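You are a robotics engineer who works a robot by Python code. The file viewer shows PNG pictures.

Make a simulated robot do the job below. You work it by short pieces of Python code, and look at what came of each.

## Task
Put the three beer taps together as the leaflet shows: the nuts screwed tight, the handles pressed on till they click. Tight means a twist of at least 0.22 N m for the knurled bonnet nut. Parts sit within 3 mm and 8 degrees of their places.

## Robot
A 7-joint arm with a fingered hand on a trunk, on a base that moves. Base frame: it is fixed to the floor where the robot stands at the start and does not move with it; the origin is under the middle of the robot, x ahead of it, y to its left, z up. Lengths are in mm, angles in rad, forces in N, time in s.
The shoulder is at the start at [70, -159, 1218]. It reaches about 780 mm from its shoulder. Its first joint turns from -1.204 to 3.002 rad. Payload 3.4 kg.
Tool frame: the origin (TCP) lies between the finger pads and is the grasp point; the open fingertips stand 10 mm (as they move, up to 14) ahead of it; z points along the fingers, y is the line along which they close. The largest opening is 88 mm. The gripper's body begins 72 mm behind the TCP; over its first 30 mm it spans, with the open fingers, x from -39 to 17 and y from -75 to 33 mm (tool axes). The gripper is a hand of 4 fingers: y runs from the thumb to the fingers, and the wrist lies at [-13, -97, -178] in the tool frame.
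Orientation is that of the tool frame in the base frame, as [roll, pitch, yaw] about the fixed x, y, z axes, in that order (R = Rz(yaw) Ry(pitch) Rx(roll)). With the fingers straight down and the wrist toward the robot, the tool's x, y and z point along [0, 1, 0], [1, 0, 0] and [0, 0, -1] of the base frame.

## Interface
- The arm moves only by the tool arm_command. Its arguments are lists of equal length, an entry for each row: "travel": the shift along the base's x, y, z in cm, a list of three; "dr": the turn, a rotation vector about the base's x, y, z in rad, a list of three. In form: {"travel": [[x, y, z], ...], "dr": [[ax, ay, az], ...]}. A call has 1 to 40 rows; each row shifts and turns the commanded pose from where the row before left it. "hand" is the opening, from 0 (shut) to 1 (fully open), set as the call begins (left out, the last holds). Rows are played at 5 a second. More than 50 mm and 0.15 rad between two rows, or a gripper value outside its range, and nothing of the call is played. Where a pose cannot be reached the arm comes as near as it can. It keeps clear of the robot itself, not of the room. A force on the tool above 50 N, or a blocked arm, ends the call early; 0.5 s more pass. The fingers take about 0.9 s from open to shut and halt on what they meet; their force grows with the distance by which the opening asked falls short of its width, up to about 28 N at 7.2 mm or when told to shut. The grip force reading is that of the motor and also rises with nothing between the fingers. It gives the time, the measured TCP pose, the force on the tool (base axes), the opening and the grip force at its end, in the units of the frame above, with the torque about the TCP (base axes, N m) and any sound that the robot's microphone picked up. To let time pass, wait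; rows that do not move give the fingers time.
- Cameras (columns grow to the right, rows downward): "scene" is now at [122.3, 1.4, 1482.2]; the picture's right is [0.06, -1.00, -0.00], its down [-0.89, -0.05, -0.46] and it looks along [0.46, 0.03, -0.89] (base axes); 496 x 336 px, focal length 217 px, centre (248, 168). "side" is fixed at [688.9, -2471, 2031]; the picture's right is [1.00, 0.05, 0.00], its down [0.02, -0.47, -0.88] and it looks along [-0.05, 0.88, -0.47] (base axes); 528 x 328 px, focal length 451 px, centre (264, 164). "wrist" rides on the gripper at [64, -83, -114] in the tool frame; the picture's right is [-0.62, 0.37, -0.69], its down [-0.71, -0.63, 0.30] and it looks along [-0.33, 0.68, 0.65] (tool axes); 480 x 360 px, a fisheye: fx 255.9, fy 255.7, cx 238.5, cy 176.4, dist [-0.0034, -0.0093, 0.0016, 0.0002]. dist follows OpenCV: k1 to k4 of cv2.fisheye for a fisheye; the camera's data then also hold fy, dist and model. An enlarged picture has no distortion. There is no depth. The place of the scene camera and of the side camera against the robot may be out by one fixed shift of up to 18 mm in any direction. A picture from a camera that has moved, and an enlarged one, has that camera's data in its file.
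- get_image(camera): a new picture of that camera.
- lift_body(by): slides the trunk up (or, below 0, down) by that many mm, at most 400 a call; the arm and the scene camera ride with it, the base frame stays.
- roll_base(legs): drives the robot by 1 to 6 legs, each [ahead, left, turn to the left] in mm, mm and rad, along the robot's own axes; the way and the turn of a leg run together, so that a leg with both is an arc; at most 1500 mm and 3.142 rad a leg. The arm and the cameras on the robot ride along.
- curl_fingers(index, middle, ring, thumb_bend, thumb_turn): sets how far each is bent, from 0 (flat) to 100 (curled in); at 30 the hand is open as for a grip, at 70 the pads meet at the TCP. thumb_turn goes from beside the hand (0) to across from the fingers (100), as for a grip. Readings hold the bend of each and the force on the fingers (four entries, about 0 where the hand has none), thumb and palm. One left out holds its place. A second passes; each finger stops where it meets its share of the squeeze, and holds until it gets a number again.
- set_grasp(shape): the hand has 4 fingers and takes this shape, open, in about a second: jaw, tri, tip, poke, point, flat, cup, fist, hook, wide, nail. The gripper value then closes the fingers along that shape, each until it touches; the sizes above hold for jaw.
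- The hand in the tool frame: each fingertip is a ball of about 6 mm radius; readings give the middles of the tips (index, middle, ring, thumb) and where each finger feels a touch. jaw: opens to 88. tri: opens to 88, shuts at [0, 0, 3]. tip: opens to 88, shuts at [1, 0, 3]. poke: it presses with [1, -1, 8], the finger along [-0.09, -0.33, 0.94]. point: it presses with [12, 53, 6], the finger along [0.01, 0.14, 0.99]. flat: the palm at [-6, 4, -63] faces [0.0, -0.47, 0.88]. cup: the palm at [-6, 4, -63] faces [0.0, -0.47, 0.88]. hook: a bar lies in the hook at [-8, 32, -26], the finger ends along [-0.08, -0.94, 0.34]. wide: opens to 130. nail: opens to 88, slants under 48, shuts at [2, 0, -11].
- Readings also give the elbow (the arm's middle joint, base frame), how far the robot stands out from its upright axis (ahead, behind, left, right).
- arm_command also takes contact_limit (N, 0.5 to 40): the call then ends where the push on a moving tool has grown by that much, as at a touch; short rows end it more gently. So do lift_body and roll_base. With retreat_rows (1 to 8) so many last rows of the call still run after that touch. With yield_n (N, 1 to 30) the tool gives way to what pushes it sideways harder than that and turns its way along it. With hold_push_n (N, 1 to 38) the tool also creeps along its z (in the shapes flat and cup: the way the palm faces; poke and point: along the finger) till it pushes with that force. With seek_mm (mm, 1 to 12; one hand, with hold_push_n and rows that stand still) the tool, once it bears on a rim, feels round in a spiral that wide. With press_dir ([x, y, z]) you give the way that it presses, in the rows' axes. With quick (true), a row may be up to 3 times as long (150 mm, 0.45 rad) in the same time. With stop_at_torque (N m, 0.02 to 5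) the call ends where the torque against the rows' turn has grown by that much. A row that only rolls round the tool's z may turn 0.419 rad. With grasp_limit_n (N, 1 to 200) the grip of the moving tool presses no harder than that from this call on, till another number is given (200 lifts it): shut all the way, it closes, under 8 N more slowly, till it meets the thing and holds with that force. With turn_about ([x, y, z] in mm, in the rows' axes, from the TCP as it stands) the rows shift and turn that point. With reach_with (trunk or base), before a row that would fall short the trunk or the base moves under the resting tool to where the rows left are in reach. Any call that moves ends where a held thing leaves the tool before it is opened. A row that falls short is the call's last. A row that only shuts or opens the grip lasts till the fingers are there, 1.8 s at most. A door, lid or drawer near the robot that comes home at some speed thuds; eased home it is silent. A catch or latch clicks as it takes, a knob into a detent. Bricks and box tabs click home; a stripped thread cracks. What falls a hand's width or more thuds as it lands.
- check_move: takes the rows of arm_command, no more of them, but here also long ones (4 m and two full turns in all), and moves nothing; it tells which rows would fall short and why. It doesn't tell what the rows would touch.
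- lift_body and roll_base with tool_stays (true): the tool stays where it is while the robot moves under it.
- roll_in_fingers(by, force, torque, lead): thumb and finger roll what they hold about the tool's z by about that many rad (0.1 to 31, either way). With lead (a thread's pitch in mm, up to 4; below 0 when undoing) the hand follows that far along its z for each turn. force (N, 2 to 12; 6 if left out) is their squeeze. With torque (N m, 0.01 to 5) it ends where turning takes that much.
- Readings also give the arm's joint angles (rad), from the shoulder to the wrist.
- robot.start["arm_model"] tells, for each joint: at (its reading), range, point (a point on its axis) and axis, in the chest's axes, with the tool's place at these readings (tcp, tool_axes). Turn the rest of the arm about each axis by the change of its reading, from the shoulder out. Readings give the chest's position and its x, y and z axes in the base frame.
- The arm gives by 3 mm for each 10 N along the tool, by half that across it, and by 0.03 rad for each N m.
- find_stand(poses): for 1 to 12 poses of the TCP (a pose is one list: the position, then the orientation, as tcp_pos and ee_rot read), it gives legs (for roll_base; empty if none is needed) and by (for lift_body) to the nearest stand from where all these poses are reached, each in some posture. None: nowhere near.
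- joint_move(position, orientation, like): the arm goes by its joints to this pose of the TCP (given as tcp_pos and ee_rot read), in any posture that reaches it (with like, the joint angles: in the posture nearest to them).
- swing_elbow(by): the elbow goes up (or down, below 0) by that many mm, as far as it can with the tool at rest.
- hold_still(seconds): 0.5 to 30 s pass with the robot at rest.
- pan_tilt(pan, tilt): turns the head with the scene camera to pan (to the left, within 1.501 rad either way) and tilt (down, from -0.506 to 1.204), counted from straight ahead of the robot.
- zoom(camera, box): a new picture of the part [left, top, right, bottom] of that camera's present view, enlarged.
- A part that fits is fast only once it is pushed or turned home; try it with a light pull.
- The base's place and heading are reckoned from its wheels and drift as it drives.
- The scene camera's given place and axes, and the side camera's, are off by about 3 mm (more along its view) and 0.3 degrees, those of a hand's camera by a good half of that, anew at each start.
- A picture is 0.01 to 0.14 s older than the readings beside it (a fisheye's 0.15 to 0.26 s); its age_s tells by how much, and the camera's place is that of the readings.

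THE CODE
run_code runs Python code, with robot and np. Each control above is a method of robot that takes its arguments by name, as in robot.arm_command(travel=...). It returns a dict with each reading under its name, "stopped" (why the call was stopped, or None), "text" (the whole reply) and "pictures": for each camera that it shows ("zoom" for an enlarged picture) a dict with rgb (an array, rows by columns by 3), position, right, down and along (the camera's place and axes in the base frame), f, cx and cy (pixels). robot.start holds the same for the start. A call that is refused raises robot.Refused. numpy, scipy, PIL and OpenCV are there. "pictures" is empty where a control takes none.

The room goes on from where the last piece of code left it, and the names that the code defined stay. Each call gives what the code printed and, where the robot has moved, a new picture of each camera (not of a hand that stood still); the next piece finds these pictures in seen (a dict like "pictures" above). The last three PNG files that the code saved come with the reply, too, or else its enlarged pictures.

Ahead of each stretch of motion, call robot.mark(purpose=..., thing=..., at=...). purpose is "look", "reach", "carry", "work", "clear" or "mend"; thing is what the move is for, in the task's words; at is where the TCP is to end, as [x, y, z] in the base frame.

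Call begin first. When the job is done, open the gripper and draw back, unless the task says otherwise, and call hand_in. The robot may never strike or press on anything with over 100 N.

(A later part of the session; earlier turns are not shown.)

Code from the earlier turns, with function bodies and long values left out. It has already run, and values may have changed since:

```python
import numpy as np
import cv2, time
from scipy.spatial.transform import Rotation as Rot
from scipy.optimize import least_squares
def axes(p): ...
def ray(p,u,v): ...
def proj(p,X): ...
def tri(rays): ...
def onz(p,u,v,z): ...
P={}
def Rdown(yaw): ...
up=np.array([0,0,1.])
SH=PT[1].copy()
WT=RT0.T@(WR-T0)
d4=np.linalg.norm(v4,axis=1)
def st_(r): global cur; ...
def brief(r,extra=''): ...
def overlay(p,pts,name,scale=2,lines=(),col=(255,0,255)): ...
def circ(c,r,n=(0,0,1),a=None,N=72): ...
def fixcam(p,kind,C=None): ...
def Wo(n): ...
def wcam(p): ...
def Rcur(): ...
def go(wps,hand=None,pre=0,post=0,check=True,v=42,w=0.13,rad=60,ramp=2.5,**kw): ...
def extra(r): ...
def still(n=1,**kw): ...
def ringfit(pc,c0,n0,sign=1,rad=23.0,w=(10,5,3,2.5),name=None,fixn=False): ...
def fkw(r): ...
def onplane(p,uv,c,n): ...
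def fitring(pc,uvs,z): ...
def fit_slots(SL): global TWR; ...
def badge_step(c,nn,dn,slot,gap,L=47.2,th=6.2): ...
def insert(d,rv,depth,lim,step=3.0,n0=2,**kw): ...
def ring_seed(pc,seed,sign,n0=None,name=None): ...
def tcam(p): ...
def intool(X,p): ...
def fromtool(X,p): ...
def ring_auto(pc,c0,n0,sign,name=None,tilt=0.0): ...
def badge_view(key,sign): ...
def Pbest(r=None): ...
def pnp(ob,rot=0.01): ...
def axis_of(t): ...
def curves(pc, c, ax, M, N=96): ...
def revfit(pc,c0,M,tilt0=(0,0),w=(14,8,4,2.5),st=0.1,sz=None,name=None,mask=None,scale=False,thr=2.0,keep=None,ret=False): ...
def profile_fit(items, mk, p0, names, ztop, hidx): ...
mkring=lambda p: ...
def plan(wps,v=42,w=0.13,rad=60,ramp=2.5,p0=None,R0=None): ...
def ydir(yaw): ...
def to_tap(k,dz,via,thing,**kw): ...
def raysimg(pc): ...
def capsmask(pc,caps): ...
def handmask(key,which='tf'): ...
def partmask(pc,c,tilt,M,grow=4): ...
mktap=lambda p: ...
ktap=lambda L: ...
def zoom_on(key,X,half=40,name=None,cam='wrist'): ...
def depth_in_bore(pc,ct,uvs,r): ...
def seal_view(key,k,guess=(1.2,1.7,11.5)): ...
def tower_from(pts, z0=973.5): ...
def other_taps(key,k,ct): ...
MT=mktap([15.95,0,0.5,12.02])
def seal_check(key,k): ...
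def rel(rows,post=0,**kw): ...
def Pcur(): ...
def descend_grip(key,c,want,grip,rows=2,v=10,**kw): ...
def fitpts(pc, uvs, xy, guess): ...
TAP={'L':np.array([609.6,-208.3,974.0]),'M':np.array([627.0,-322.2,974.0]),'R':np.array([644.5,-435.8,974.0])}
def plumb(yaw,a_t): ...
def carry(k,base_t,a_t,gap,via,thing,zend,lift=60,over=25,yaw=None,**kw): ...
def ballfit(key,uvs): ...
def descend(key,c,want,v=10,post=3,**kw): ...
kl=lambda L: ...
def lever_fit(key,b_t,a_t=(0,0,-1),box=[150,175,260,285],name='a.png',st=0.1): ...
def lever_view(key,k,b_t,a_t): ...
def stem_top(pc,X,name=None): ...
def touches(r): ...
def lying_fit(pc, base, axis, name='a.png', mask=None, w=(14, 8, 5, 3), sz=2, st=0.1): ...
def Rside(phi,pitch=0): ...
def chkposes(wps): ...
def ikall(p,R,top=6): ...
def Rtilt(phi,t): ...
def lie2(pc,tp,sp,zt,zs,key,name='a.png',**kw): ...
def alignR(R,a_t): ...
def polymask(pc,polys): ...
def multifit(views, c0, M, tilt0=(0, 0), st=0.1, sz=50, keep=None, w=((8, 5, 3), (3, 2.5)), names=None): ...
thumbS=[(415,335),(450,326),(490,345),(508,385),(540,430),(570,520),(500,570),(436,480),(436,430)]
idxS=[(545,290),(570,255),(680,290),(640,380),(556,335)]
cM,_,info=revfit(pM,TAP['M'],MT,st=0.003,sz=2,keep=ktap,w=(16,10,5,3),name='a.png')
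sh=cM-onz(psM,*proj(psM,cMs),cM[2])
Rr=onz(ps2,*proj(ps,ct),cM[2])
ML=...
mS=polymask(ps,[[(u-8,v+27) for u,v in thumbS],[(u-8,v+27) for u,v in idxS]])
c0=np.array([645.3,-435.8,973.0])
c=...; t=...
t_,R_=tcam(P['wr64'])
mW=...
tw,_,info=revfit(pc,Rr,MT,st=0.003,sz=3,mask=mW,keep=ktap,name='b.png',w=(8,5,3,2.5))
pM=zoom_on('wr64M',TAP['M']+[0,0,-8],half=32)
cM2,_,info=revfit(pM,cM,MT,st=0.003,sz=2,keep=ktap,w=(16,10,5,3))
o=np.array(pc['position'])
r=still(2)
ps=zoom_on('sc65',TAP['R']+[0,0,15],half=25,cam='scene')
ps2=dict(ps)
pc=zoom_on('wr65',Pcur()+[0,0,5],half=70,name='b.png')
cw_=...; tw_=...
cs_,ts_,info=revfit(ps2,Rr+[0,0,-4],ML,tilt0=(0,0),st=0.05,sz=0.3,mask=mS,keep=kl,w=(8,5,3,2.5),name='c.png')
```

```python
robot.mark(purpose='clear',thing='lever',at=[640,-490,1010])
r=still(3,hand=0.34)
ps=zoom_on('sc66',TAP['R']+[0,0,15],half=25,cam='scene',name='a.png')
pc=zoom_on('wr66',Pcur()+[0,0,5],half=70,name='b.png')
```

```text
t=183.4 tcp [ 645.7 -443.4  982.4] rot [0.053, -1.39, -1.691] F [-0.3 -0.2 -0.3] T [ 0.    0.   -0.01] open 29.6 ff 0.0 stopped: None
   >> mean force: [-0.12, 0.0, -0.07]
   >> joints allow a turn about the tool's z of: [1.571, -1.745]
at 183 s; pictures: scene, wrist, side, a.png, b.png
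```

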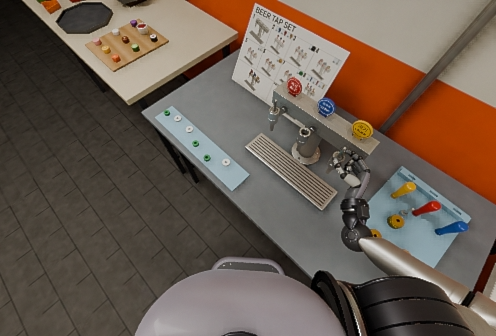

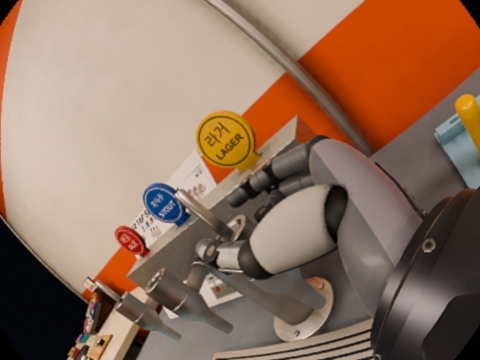

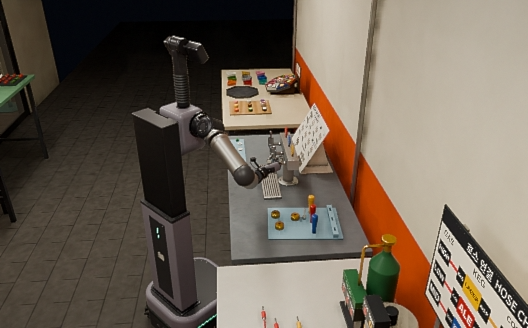

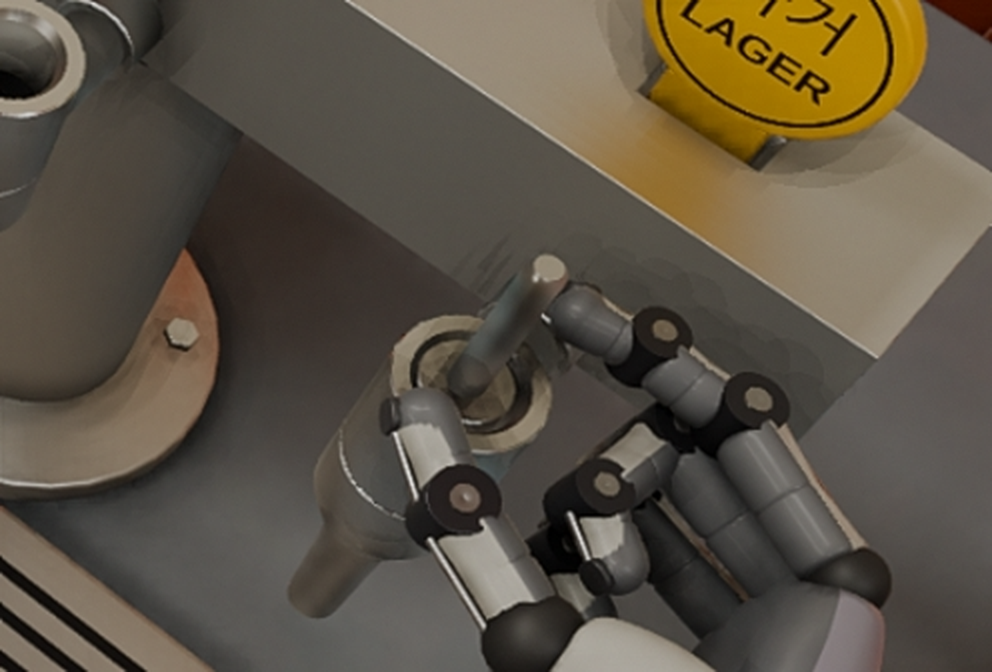

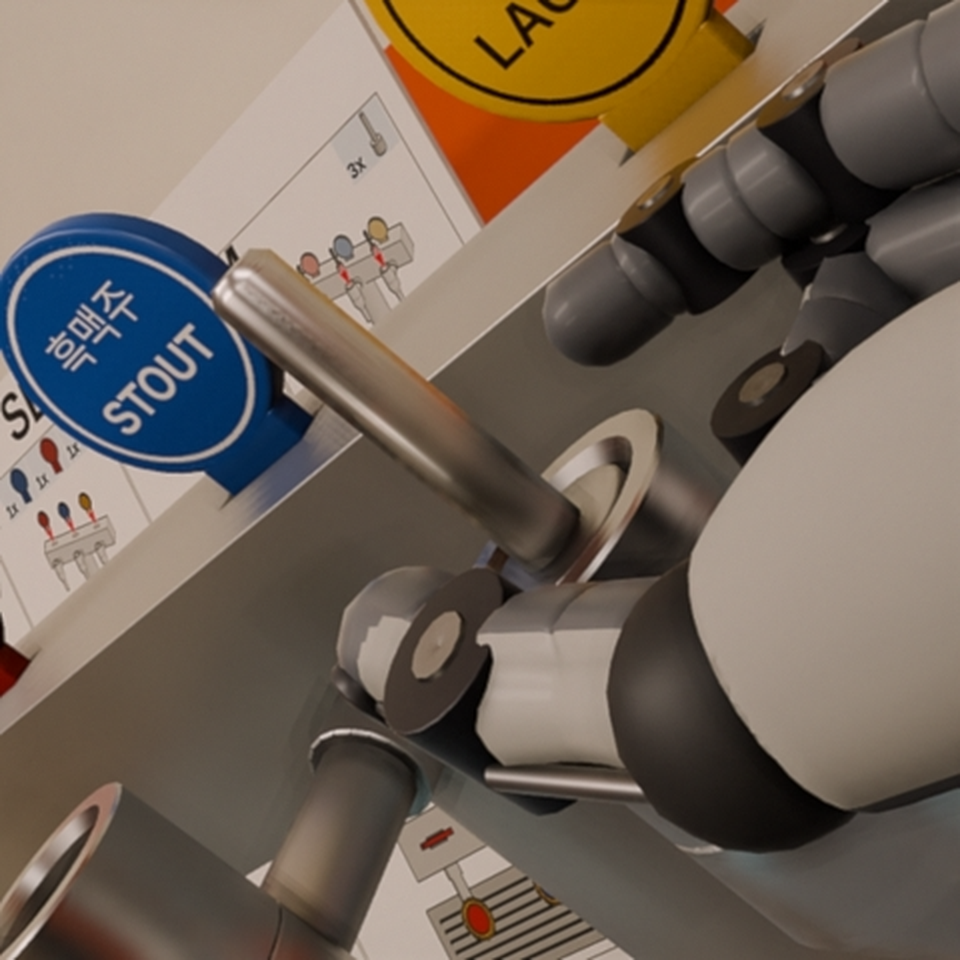

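```python
ps=zoom_on('sc67',Wo('levA')+[0,0,30] if len(Wo('levA'))==3 else np.r_[Wo('levA'),800],half=40,cam='scene',name='a.png')
print(Wo('levA'))
lv=np.array([795.5,-675,769.])
Rp=Rtilt(0.05,0.22)
A=[(Pcur()+[-3,-45,22],Rcur()),((700,-600,960),Rtilt(0.7,0.8)),(lv+[-12,0,135],Rp),(lv+[-4,0,78],Rp),(lv+[0,0,15],Rp)]
print(chkposes(A))
for yaw in (1.9,1.5,1.2,0.8):
    B=[(lv+[-4,0,120],Rp),((740,-600,1000),Rtilt((yaw+0.05)/2,0.22)),((640,-430,1060),Rtilt(yaw,0.22)),(TAP['M']+[0,0,50],Rtilt(yaw,0.22)),(TAP['M']+[0,0,10],Rtilt(yaw,0.22))]
    print(yaw,chkposes(A+B)[:250])
S=ikall(lv+[0,0,15],Rp); print(S[np.argsort(-S[:,-1])[:400:40]].round(2))
```

```text
[ 794.58 -673.5   825.23]
would fall short: row 2, 3 (row 2: joint 4 at its end (1 is at the shoulder); short by 51.0 mm and 0.471 rad; another posture of the arm reaches the last pose; with reach_with the robot looks for a place from which the rows are in reach)
1.9 would fall short: row 2, 3 (row 2: joint 4 at its end (1 is at the shoulder); short by 51.0 mm and 0.471 rad; another posture of the arm reaches the last pose; with reach_with the robot looks for a place from which the rows are in reach)
1.5 would fall short: row 2, 3 (row 2: joint 4 at its end (1 is at the shoulder); short by 51.0 mm and 0.471 rad; another posture of the arm reaches the last pose; with reach_with the robot looks for a place from which the rows are in reach)
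1.2 would fall short: row 2, 3 (row 2: joint 4 at its end (1 is at the shoulder); short by 51.0 mm and 0.471 rad; another posture of the arm reaches the last pose; with reach_with the robot looks for a place from which the rows are in reach)
0.8 would fall short: row 2, 3 (row 2: joint 4 at its end (1 is at the shoulder); short by 51.0 mm and 0.471 rad; another posture of the arm reaches the last pose; with reach_with the robot looks for a place from which the rows are in reach)
[[   1.73    0.8     0.07    1.42    1.6     0.83   -0.06  638.96 -639.76 1224.33    1.1 ]
 [   0.67   -0.17   -1.81    1.42   -1.29    1.1    -1.68  459.03 -510.77 1005.56    0.23]]
at 183 s; pictures: scene, wrist, side, a.png
```

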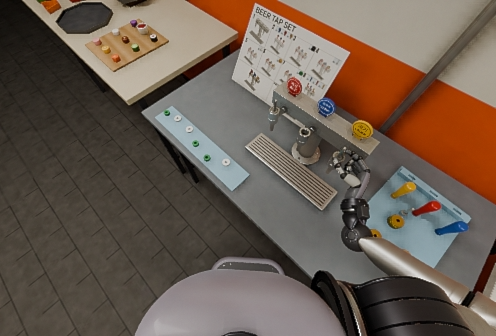

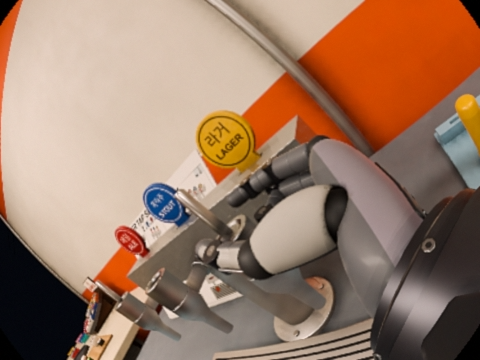

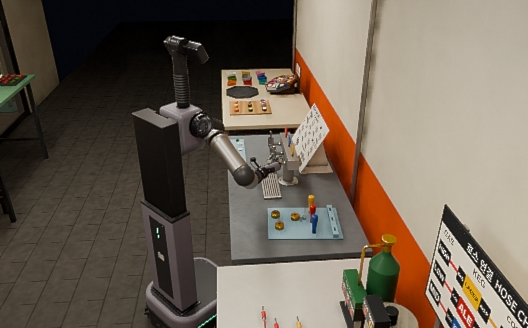

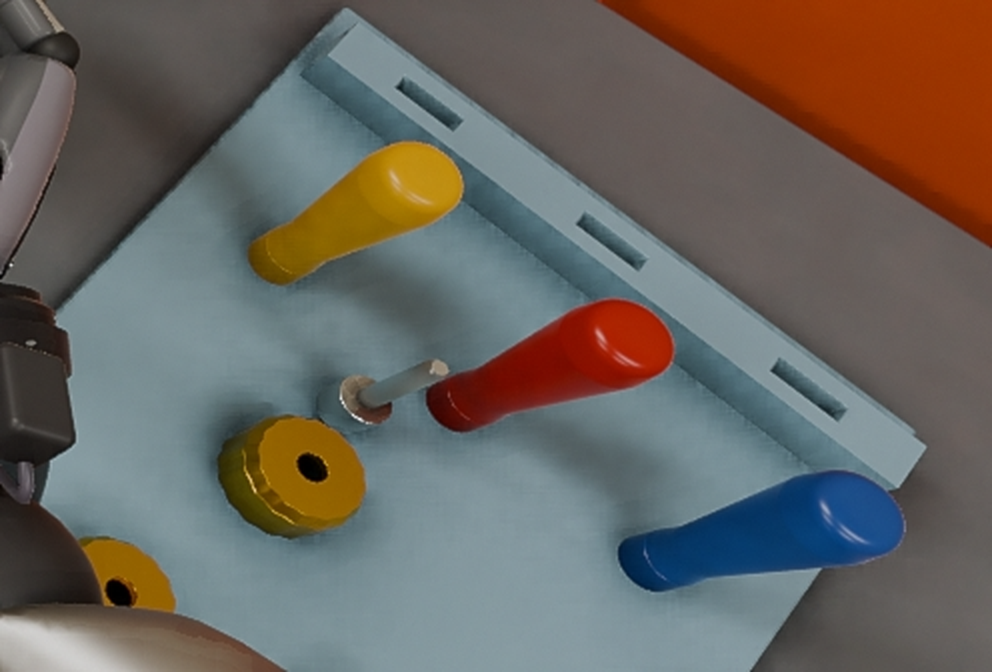

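```python
print(WT,SH,d4[-1],d4[0])
def SHw(): return np.array(cur['chest axes']).T@SH+cur['chest position']
def wd(p,R):
    R=R if isinstance(R,Rot) else Rot.from_matrix(Rdown(R)); w=np.array(p,float)+R.apply(WT); return w.round(),round(np.linalg.norm(w-SHw()))
print(SHw(),wd(Pcur(),Rcur()))
v1=(Pcur()+[5,-50,15],Rcur()); print(wd(*v1))
for v2 in [((770,-590,930),Rtilt(0.9,1.0)),((760,-600,920),Rtilt(0.9,0.8)),((780,-620,930),Rtilt(0.7,0.8))]:
    A=[v1,v2,(lv+[-8,0,125],Rp),(lv+[-4,0,78],Rp),(lv+[0,0,15],Rp)]
    print(wd(*v2),[wd(*a)[1] for a in A],chkposes(A)[:200])
for yaw in (1.9,1.5,1.2,0.8):
    B=[(lv+[-4,0,120],Rp),((780,-590,990),Rtilt((yaw+0.05)/2,0.22)),((670,-440,1065),Rtilt(yaw,0.22)),(TAP['M']+[0,0,60],Rtilt(yaw,0.22)),(TAP['M']+[0,0,10],Rtilt(yaw,0.22))]
    print(yaw,[wd(*a)[1] for a in B],chkposes(A+B)[:250])
```

```text
[ -12.59  -96.8  -177.87] [  69.7 -156.7    0.6] 232.33580364260658 574.8573465005258
[ 358.63 -661.49 1220.67] (array([ 538., -609.,  937.]), 340)
(array([ 543., -659.,  952.]), 326)
(array([ 597., -652., 1016.]), 315) [326, 315, 412, 436, 472] every row is in reach
(array([ 599., -647., 1035.]), 304) [326, 304, 412, 436, 472] every row is in reach
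(array([ 613., -634., 1045.]), 311) [326, 311, 412, 436, 472] every row is in reach
1.9 [418, 329, 276, 324, 330] every row is in reach
1.5 [418, 339, 276, 340, 346] every row is in reach
1.2 [418, 350, 291, 364, 370] every row is in reach
0.8 [418, 367, 326, 405, 410] every row is in reach
at 183 s; pictures: scene, wrist, side
```

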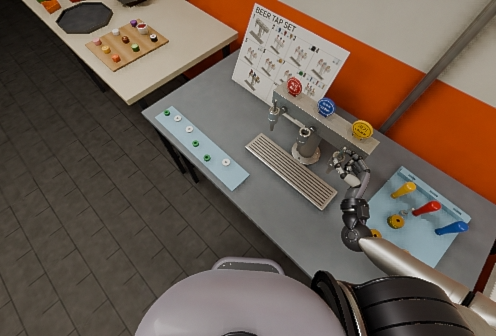

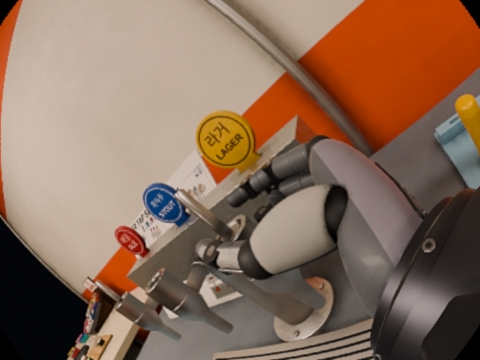

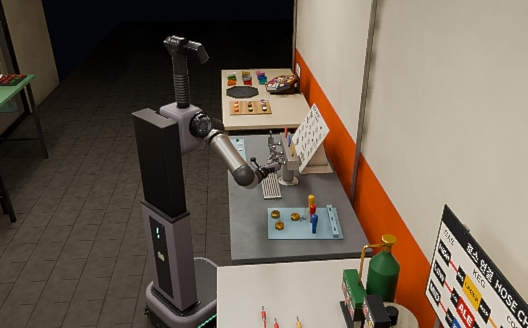

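```python
robot.mark(purpose='reach',thing='lever',at=(lv+[0,0,15]).round().tolist())
r=go([(Pcur()+[3,-62,20],Rcur()),((770,-600,935),Rtilt(0.9,1.0)),(lv+[-10,0,128],Rp)],rad=45)
r=st_(robot.set_grasp(shape='tri')); brief(r)
r=go([(lv+[-7,0,76],Rp)],hand=0.34,post=3,v=20,ramp=3)
print(r['joint angles'],r['elbow'],r['fingertips'])
pc=zoom_on('wr68',lv+[0,0,28],half=50,name='c.png')
c,t,info=revfit(pc,lv,ML,st=0.004,sz=2,mask=handmask('wr68'),keep=kl,name='a.png',w=(16,10,5,3)); print(c,info,intool(c,P['wr68']))
```

```text
rows 20 t=188.6 tcp [ 784.9 -674.8  897.5] rot [-3.141, -0.219, 0.05] F [ 0.1 -0.1  0.2] T [0.03 0.01 0.  ] open 29.6 ff 0.0 stopped: None
   >> joints allow a turn about the tool's z of: [2.443, -6.283]
 t=189.5 tcp [ 785.  -674.7  897.7] rot [-3.141, -0.219, 0.05] F [ 0.  -0.5 -1.2] T [ 0.01 -0.01  0.  ] open 80.5 ff 0.1 stopped: None
rows 10 t=191.7 tcp [ 787.7 -674.3  844.3] rot [-3.141, -0.219, 0.05] F [-0.3  0.1  0.1] T [0.01 0.02 0.02] open 29.5 ff 0.0 stopped: None
   >> mean force: [0.2, 0.25, -0.01]
   >> joints allow a turn about the tool's z of: [2.443, -6.283]
[2.042, 0.737, -0.162, 1.651, 1.648, 0.82, -0.047] [632.3, -637.9, 1287.9] [[7.1, 21.2, 4.1], [-6.3, 21.7, 2.5], [-21.0, -5.8, -46.4], [0.6, -21.6, 3.0]]
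[ 794.52 -678.07  766.07] inl 280/407 rms 0.34 scale 1.0000 [-10.71   4.51  78.15]
at 192 s; pictures: scene, wrist, side, c.png, a.png
```

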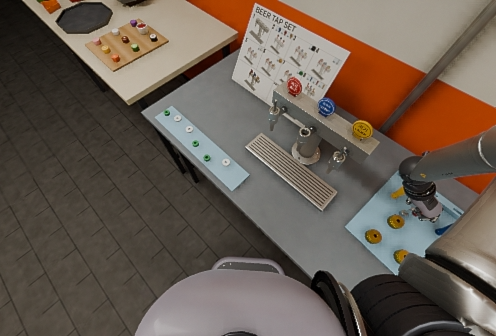

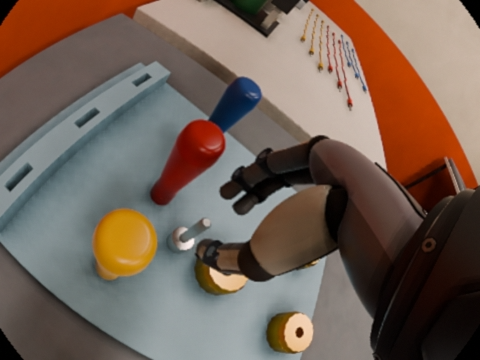

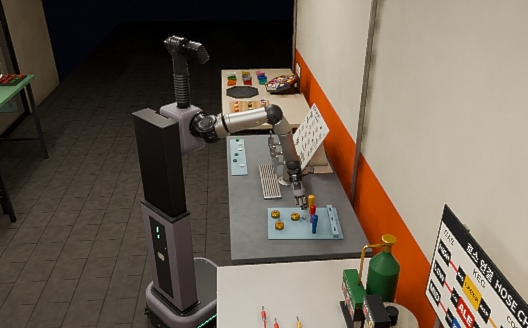

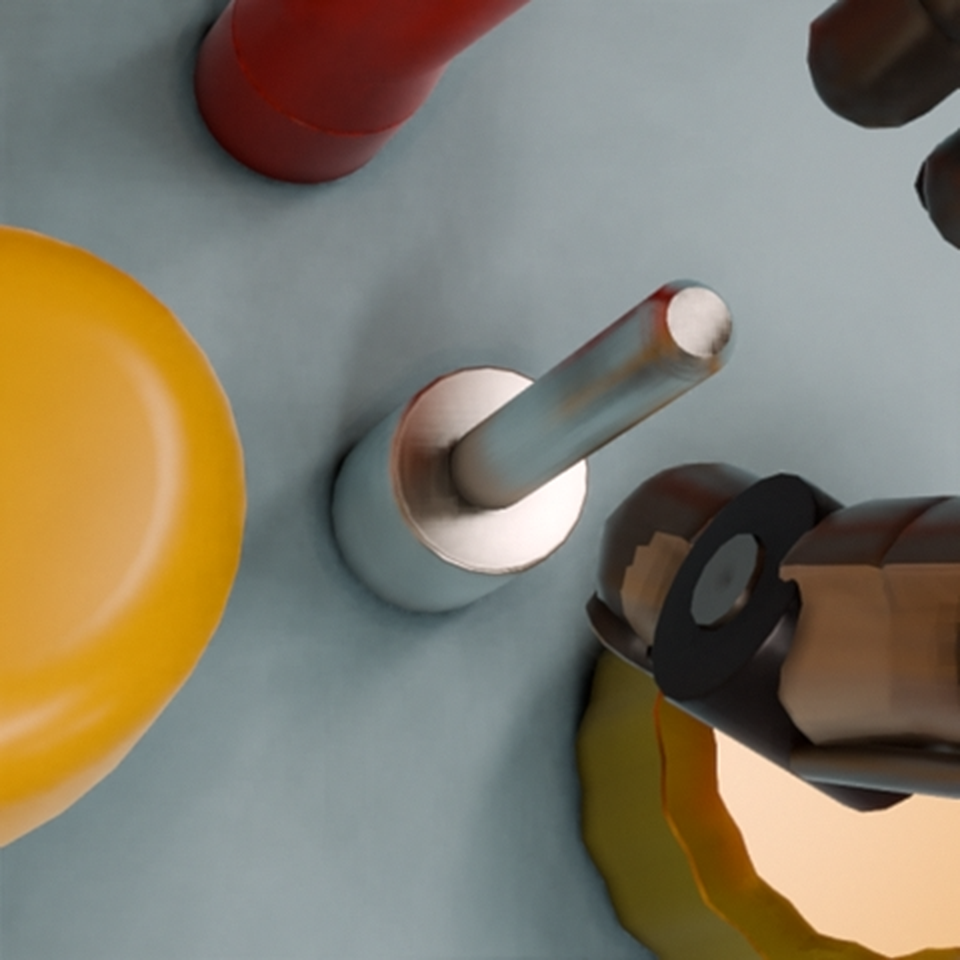

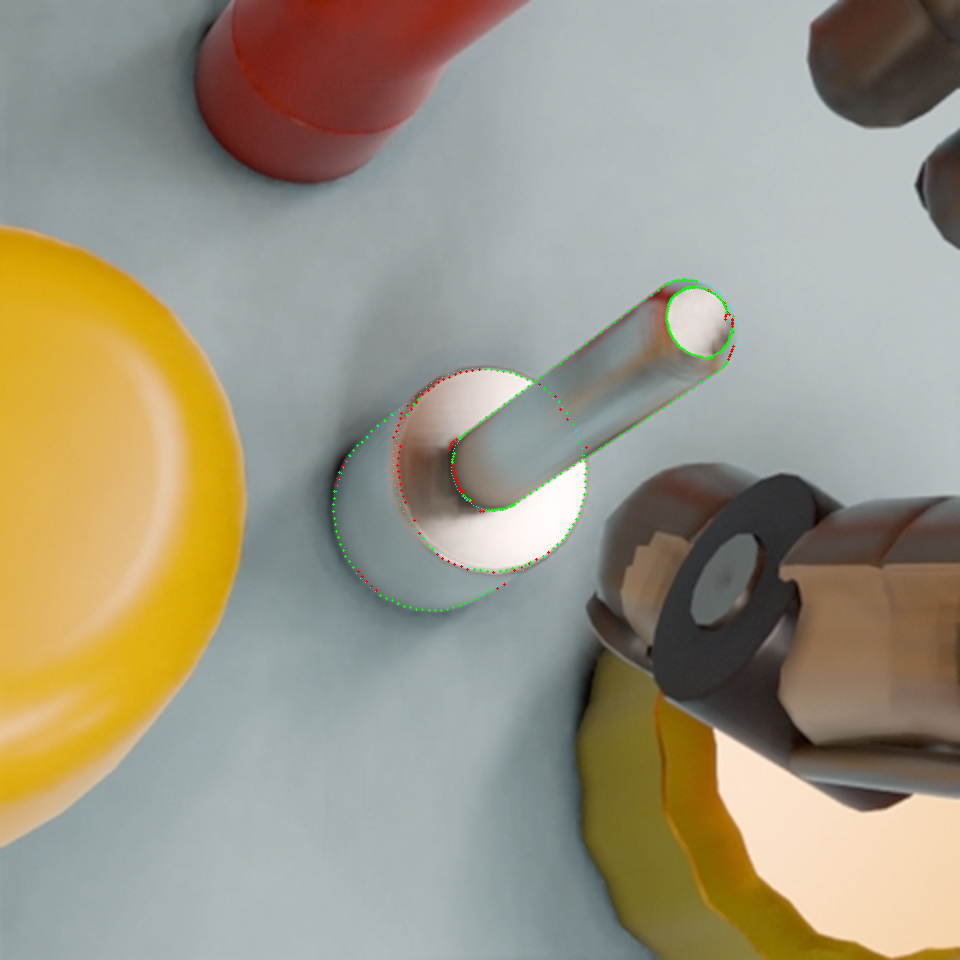

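```python
pr_=zoom_on('wr68r',np.array([830,-699,825.]),half=60,name='a.png')
pn_=zoom_on('wr68n',np.array([655,-661,780.]),half=35,name='b.png')
py_=zoom_on('wr68y',np.array([825,-619,830.]),half=55,name='c.png')
pb_=zoom_on('wr68b',np.array([835,-779,825.]),half=45)
pC_=zoom_on('wr68C',np.array([750,-675,780.]),half=45)
print(pc['position'])
```

```text
[ 823.49 -588.93  970.2 ]
at 192 s; pictures: a.png, b.png, c.png
```

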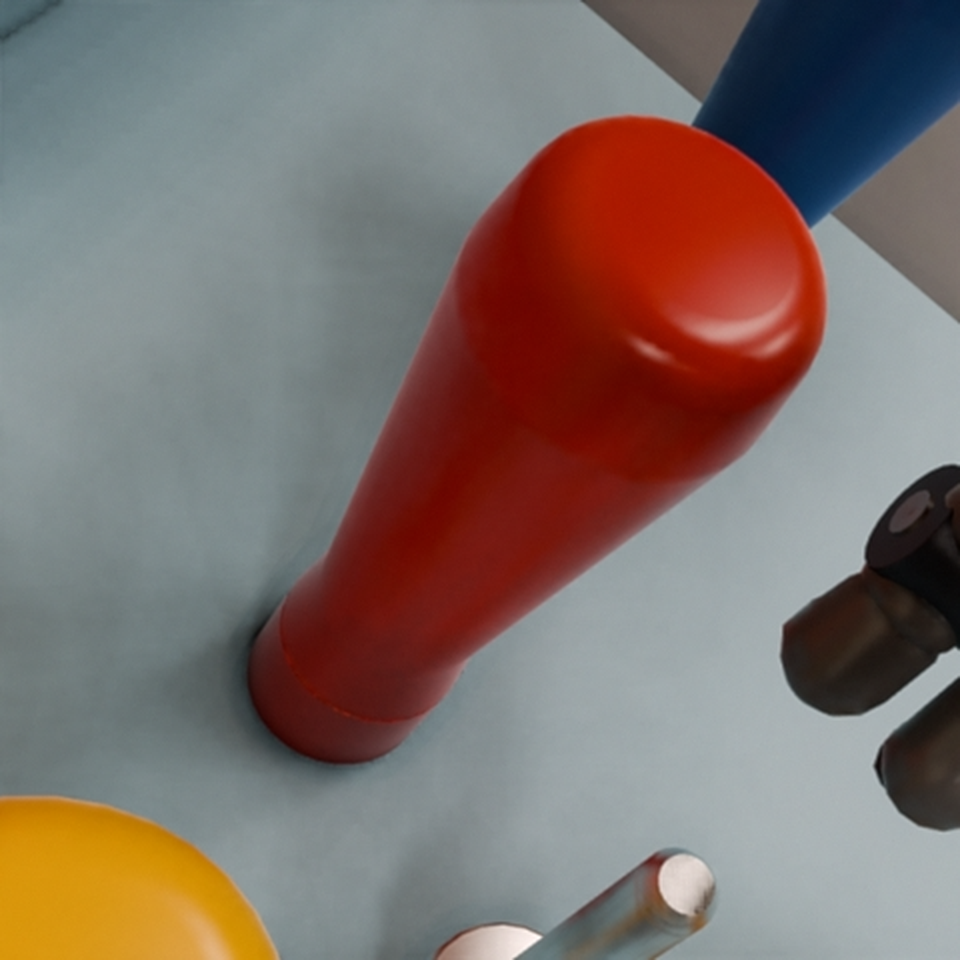

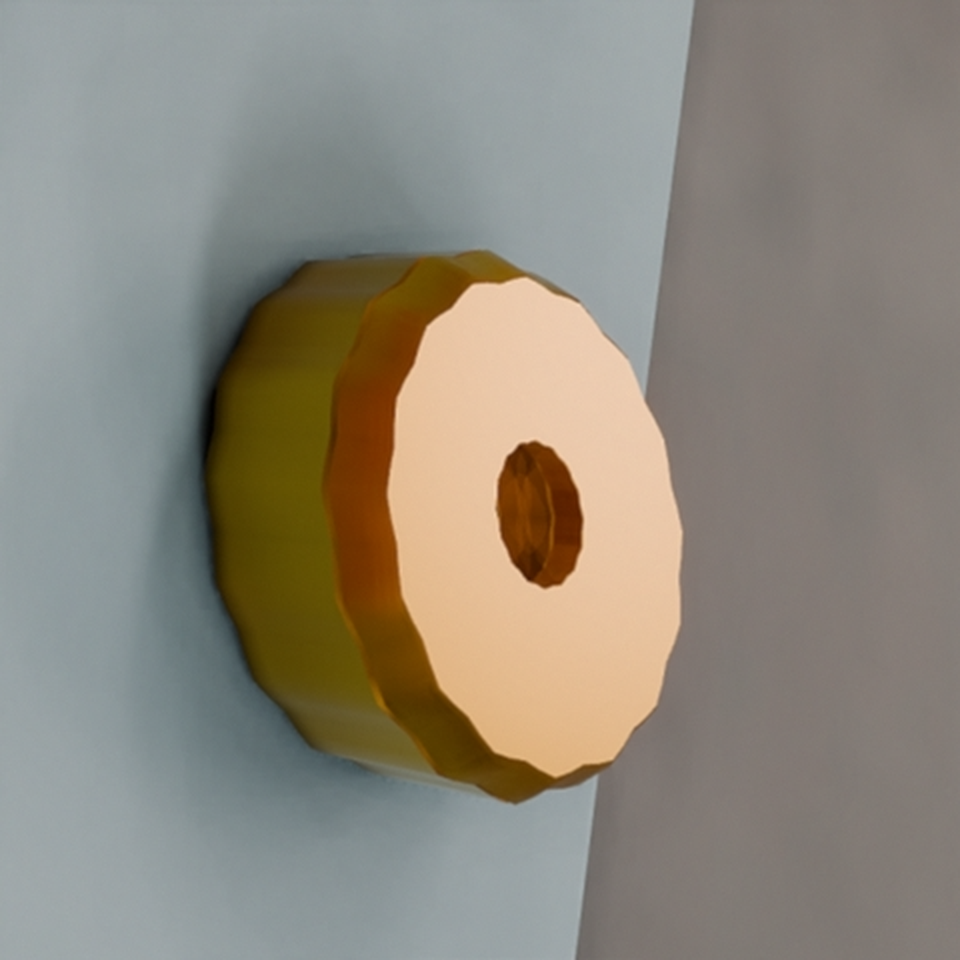

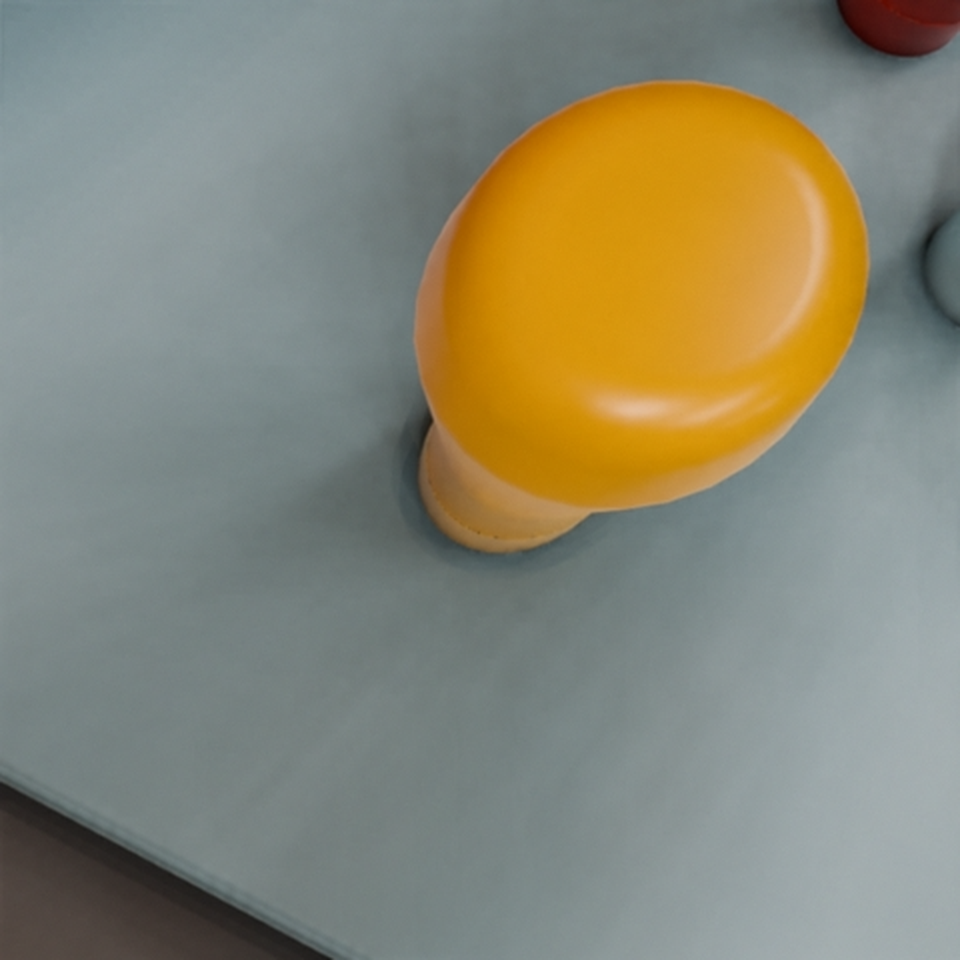

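```python
from skimage import measure
```

```text
Traceback (most recent call last):
  File "code121", line 1, in <module>
    from skimage import measure
ModuleNotFoundError: No module named 'skimage'
at 192 s; pictures: none, as the robot has not moved
```

```python
def colmask(rgb,col):
    f=cv2.GaussianBlur(rgb.astype(np.float32),(0,0),0.6); r,g,b=f[...,0],f[...,1],f[...,2]; s=r+g+b+1
    if col=='r': return (r-np.maximum(g,b))/s-0.15
    if col=='y': return (np.minimum(r,g*1.5)-b*1.25)/s-0.10
    if col=='b': return (b-r)/s-0.22
    if col=='g': return (g-np.maximum(r,b))/s-0.08
def contour(pc,col,seed,step=6):
    v=cv2.resize(colmask(pc['rgb'],col),None,fx=4,fy=4,interpolation=cv2.INTER_LINEAR); m=(v>0).astype(np.uint8)
    n,lab=cv2.connectedComponents(m); u,w_=(proj(pc,seed)*4).astype(int); m=(lab==lab[w_,u]).astype(np.uint8)
    cs,_=cv2.findContours(m,cv2.RETR_EXTERNAL,cv2.CHAIN_APPROX_NONE); c=max(cs,key=len)[:,0,:][::step*2].astype(float)
    q=(c+0.5)/4-0.5; H,Wd=pc['rgb'].shape[:2]; return q[(q.min(1)>2)&(q[:,0]<Wd-3)&(q[:,1]<H-3)]
def rays(pc,q):
    d=np.c_[(q[:,0]-pc['cx'])/pc['f'],(q[:,1]-pc['cy'])/pc['f'],np.ones(len(q))]@axes(pc); return np.array(pc['position'],float),d/np.linalg.norm(d,axis=1)[:,None]
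def silres(o,d,c,ax,prof):
    # signed gap between rays and a body of revolution (profile rows r,z)
    prof=np.array(prof,float); s=np.linspace(0,len(prof)-1,(len(prof)-1)*14+1); r=np.interp(s,np.arange(len(prof)),prof[:,0]); z=np.interp(s,np.arange(len(prof)),prof[:,1])
    ax=np.array(ax,float); e1=np.cross(ax,[0,1,0]); e1/=np.linalg.norm(e1); e2=np.cross(ax,e1); B=np.c_[e1,e2,ax]; o=(o-c)@B; d=d@B
    t=(z[None]-o[2])/d[:,2:3]; X=o[0]+t*d[:,0:1]; Y=o[1]+t*d[:,1:2]; rho=np.hypot(X,Y)+1e-9
    k=np.sqrt(1+((X*d[:,0:1]+Y*d[:,1:2])/rho/d[:,2:3])**2)
    g=(rho-r[None]); i=g.argmin(1); j=np.arange(len(d)); return g[j,i]/k[j,i]
HP={'r':np.array([830,-699,767.2]),'y':np.array([825,-619,767.2]),'b':np.array([835,-779,767.2])}
psc=fixcam(P['sc67'],'sc')
V=[(pr_,'r',0),(py_,'y',0),(pb_,'b',0),(psc,'r',1),(psc,'y',1),(psc,'b',1)]
D=[]
for p_,k,s_ in V:
    q=contour(p_,k,HP[k]+[0,0,70]); D.append((rays(p_,q),k,s_,q,p_)); print(k,len(q))
def mkH(p): return [(p[0]-0.6,0),(p[0],0.6),(p[0],p[1]),(p[2],p[3]),(p[4],p[5]),(p[6],p[7]),(p[8],p[9])]
p0=np.array([11,12,9.7,25,15.5,76,14,89,11,93.])
def f(x):
    pr=mkH(x[:10]); r=[]
    for (o,d),k,s_,_,_ in D:
        i='ryb'.index(k); c=np.r_[x[10+2*i:12+2*i],767.2]; r.append(silres(o+(x[16:19] if s_ else 0),d,c,up,pr)/(0.4 if s_ else 0.2))
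    return np.r_[np.concatenate(r),(x[:10]-p0)/3,x[16:19]/3]
s=least_squares(f,np.r_[p0,HP['r'][:2],HP['y'][:2],HP['b'][:2],0,0,0],loss='cauchy'); s=least_squares(f,s.x,loss='cauchy'); x=s.x
PH=np.array(mkH(x[:10])); print(PH.round(1).tolist(),x[10:16].round(1),x[16:].round(1),np.median(np.abs(s.fun)))
for i,k in enumerate('ryb'): HP[k]=np.r_[x[10+2*i:12+2*i],767.2]
overlay(pr_,{},'a.png',lines=[circ(HP['r']+[0,0,z],r_,N=120) for r_,z in PH])
```

```text
r 264
y 222
b 253
r 91
y 80
b 104
[[9.3, 0.0], [9.9, 0.6], [9.9, 12.9], [8.8, 21.8], [14.9, 79.8], [14.4, 89.8], [14.0, 92.5]] [ 832.1 -702.7  826.8 -622.8  837.3 -782.9] [-0.3 -3.6  2. ] 0.39951624225237126
at 192 s; pictures: a.png
```

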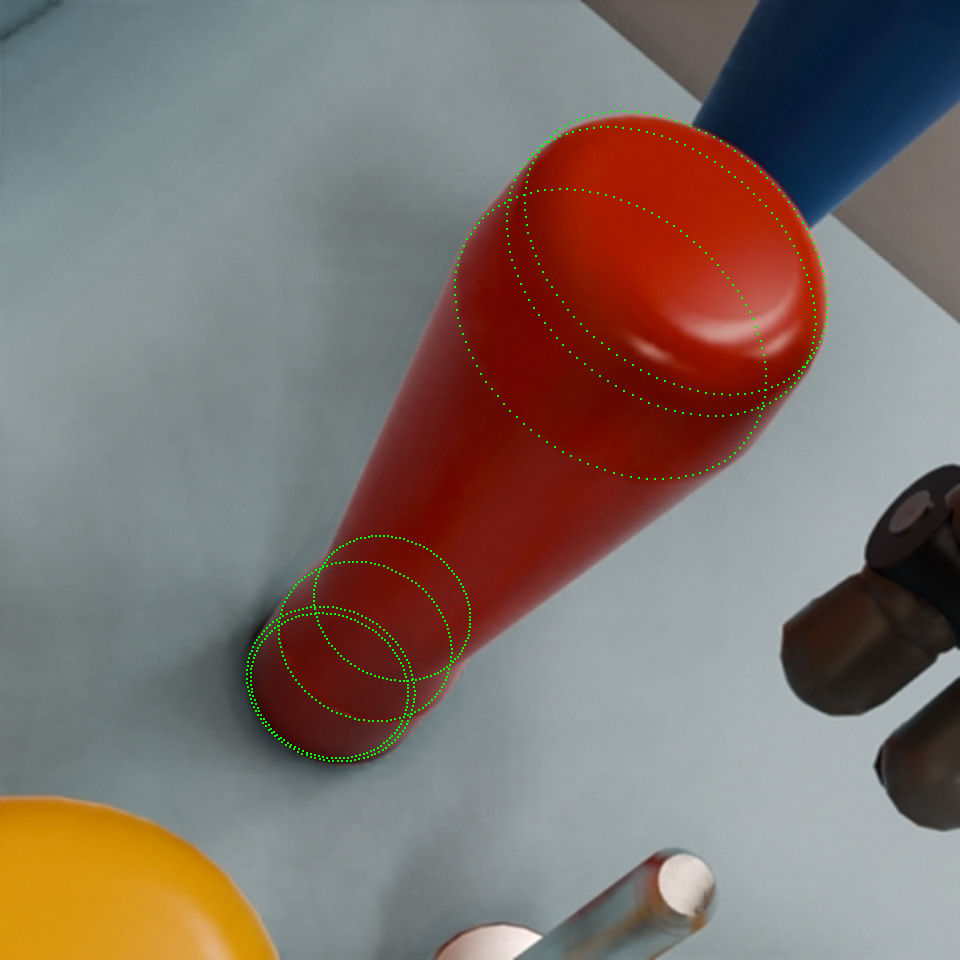

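```python
c68=onz(wcam(P['wr68']),*proj(wcam(P['wr68']),c+[0,0,16]),767.2+16)-[0,0,16]; print(c68)
t_,R_=tcam(P['wr68']); d=c68+[0,0,11.5]-R_@np.array([0.7,1.2,3])-t_; print(d)
p=Pcur(); r=go([(p+[d[0]-4,d[1],-14],None),(p+[d[0]-2,d[1],d[2]+22],None),(p+d,Rcur())],v=14,ramp=1.5,rad=12,post=3)
pc=zoom_on('wr69',c68+[0,0,32],half=70,name='c.png')
```

```text
[ 794.69 -677.54  767.2 ]
[  5.65  -2.64 -63.19]
rows 10 t=193.8 tcp [ 794.  -676.5  781.7] rot [-3.141, -0.219, 0.05] F [ 0.2  0.1 -0.4] T [0. 0. 0.] open 29.5 ff 0.1 stopped: None
   >> mean force: [-0.11, 0.16, -0.27]
   >> joints allow a turn about the tool's z of: [2.793, -6.283]
at 194 s; pictures: scene, wrist, side, c.png
```

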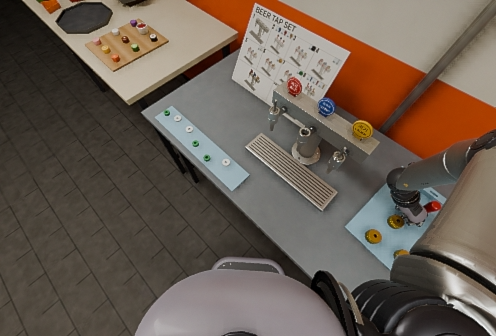

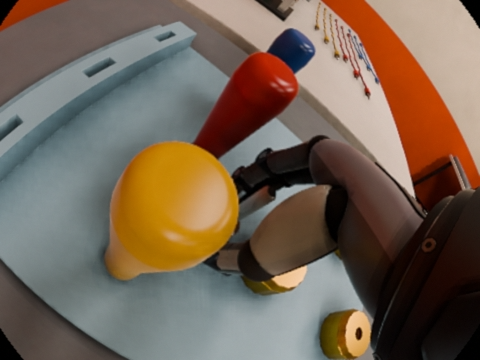

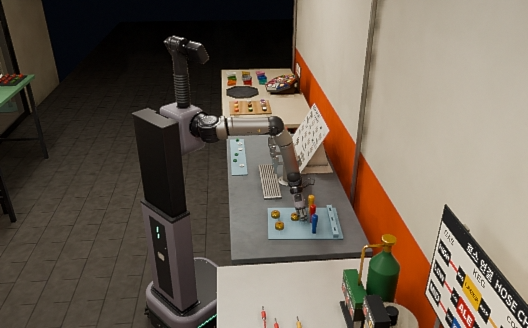

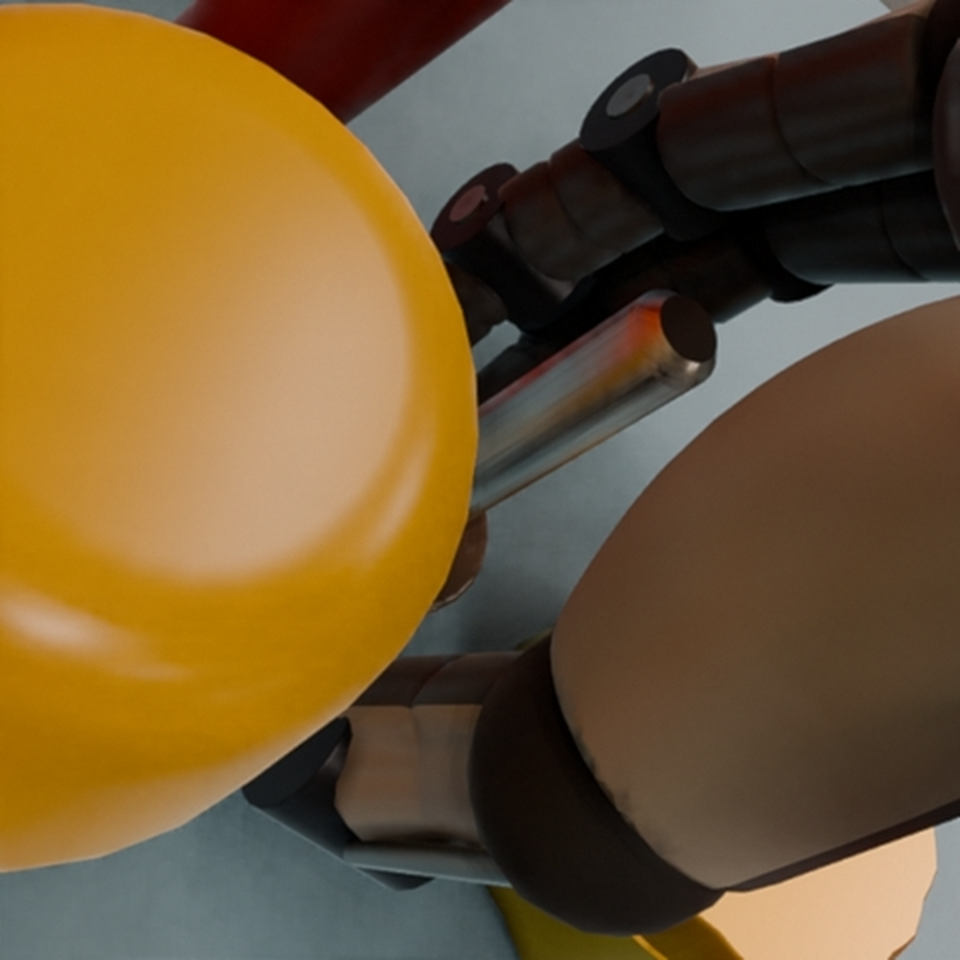

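```python
p68=wcam(P['wr68']); T=tri([ray(p68,*proj(p68,c+[0,0,58.6])),ray(pc,687/2,327/2)]); print(T)
T=T[0] if isinstance(T,tuple) else T
base=np.array(T)-[0,0,58.6]; print(base,intool(base+[0,0,11.5],P['wr69']))
overlay(pc,{},'a.png',lines=[circ(base+[0,0,58.6],2.8),circ(base+[0,0,57.4],4),circ(base+[0,0,16],9.4),circ(base+[0,0,16],4)])
```

```text
(array([ 795.65, -675.23,  829.48]), [0.2, 0.2])
[ 795.65 -675.23  770.88] [ 3.53 -2.55  0.01]
at 194 s; pictures: a.png
```

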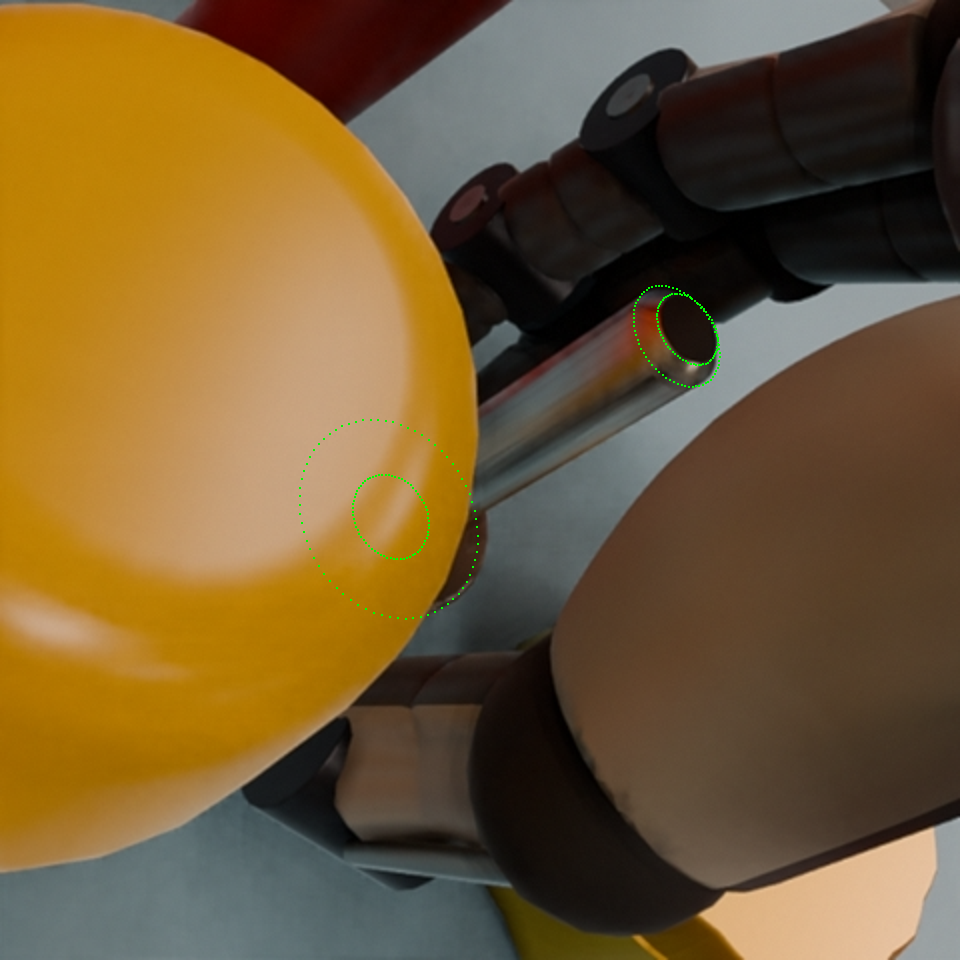

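```python
o,dv=ray(pc,687/2,327/2); pts=[(486,520),(486,545),(477,575),(460,595),(440,607)]
def f(s):
    T=o+s[0]*dv; return [np.linalg.norm((onz(pc,u/2,v/2,T[2]-42.8)-T)[:2])-9.5 for u,v in pts]
s=least_squares(f,[120.]); T=o+s.x[0]*dv; base=T-[0,0,58.6]; print(s.fun,base,intool(base+[0,0,11.5],P['wr69']))
m=polymask(pc,[[(0,0),(340,110),(440,240),(482,400),(474,520),(440,600),(0,960)]])|handmask('wr69','t')
c,t,info=revfit(pc,base,ML,st=0.004,sz=10,mask=m,keep=kl,name='a.png',w=(5,3,2.5)); print(c,info,intool(c+[0,0,11.5],P['wr69']))
```

```text
[0.12 0.22 0.35 0.34 0.4 ] [ 794.14 -679.6   766.83] [0.96 1.75 3.58]
[ 793.88 -679.4   766.89] inl 161/436 rms 0.35 scale 1.0000 [0.73 1.53 3.47]
at 194 s; pictures: a.png
```

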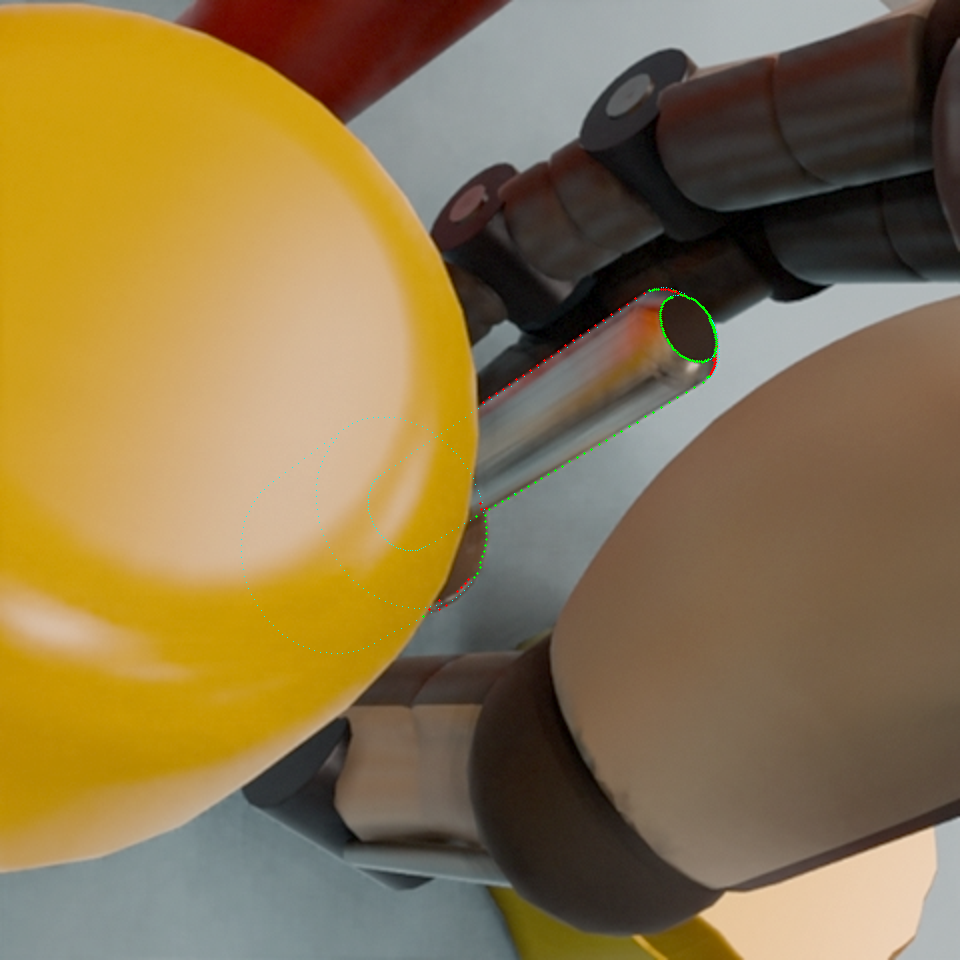

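```python
r=still(2,hand=0,grasp_limit_n=5); print(r['finger forces'],r['fingertips'])
pc=zoom_on('wr70',c68+[0,0,32],half=70,name='c.png')
```

```text
t=195.4 tcp [ 794.1 -676.5  781.7] rot [-3.141, -0.219, 0.05] F [-0.7  0.1  0.3] T [0.   0.02 0.02] open 13.1 ff 3.9 stopped: None
   >> mean force: [-0.09, -0.16, 0.08]
   >> touch: [[5.0, 6.9, 3.8], [-5.0, 6.6, 3.6], -, [-0.9, -11.2, 2.3]]
   >> joints allow a turn about the tool's z of: [2.793, -6.283]
[1.9, 1.5, 0.0, 0.0, 3.5, 0.1] [[7.9, 9.9, 2.4], [-7.3, 11.0, 2.6], [-21.2, -6.0, -49.8], [0.6, -15.4, 2.5]]
at 195 s; pictures: scene, wrist, side, c.png
```

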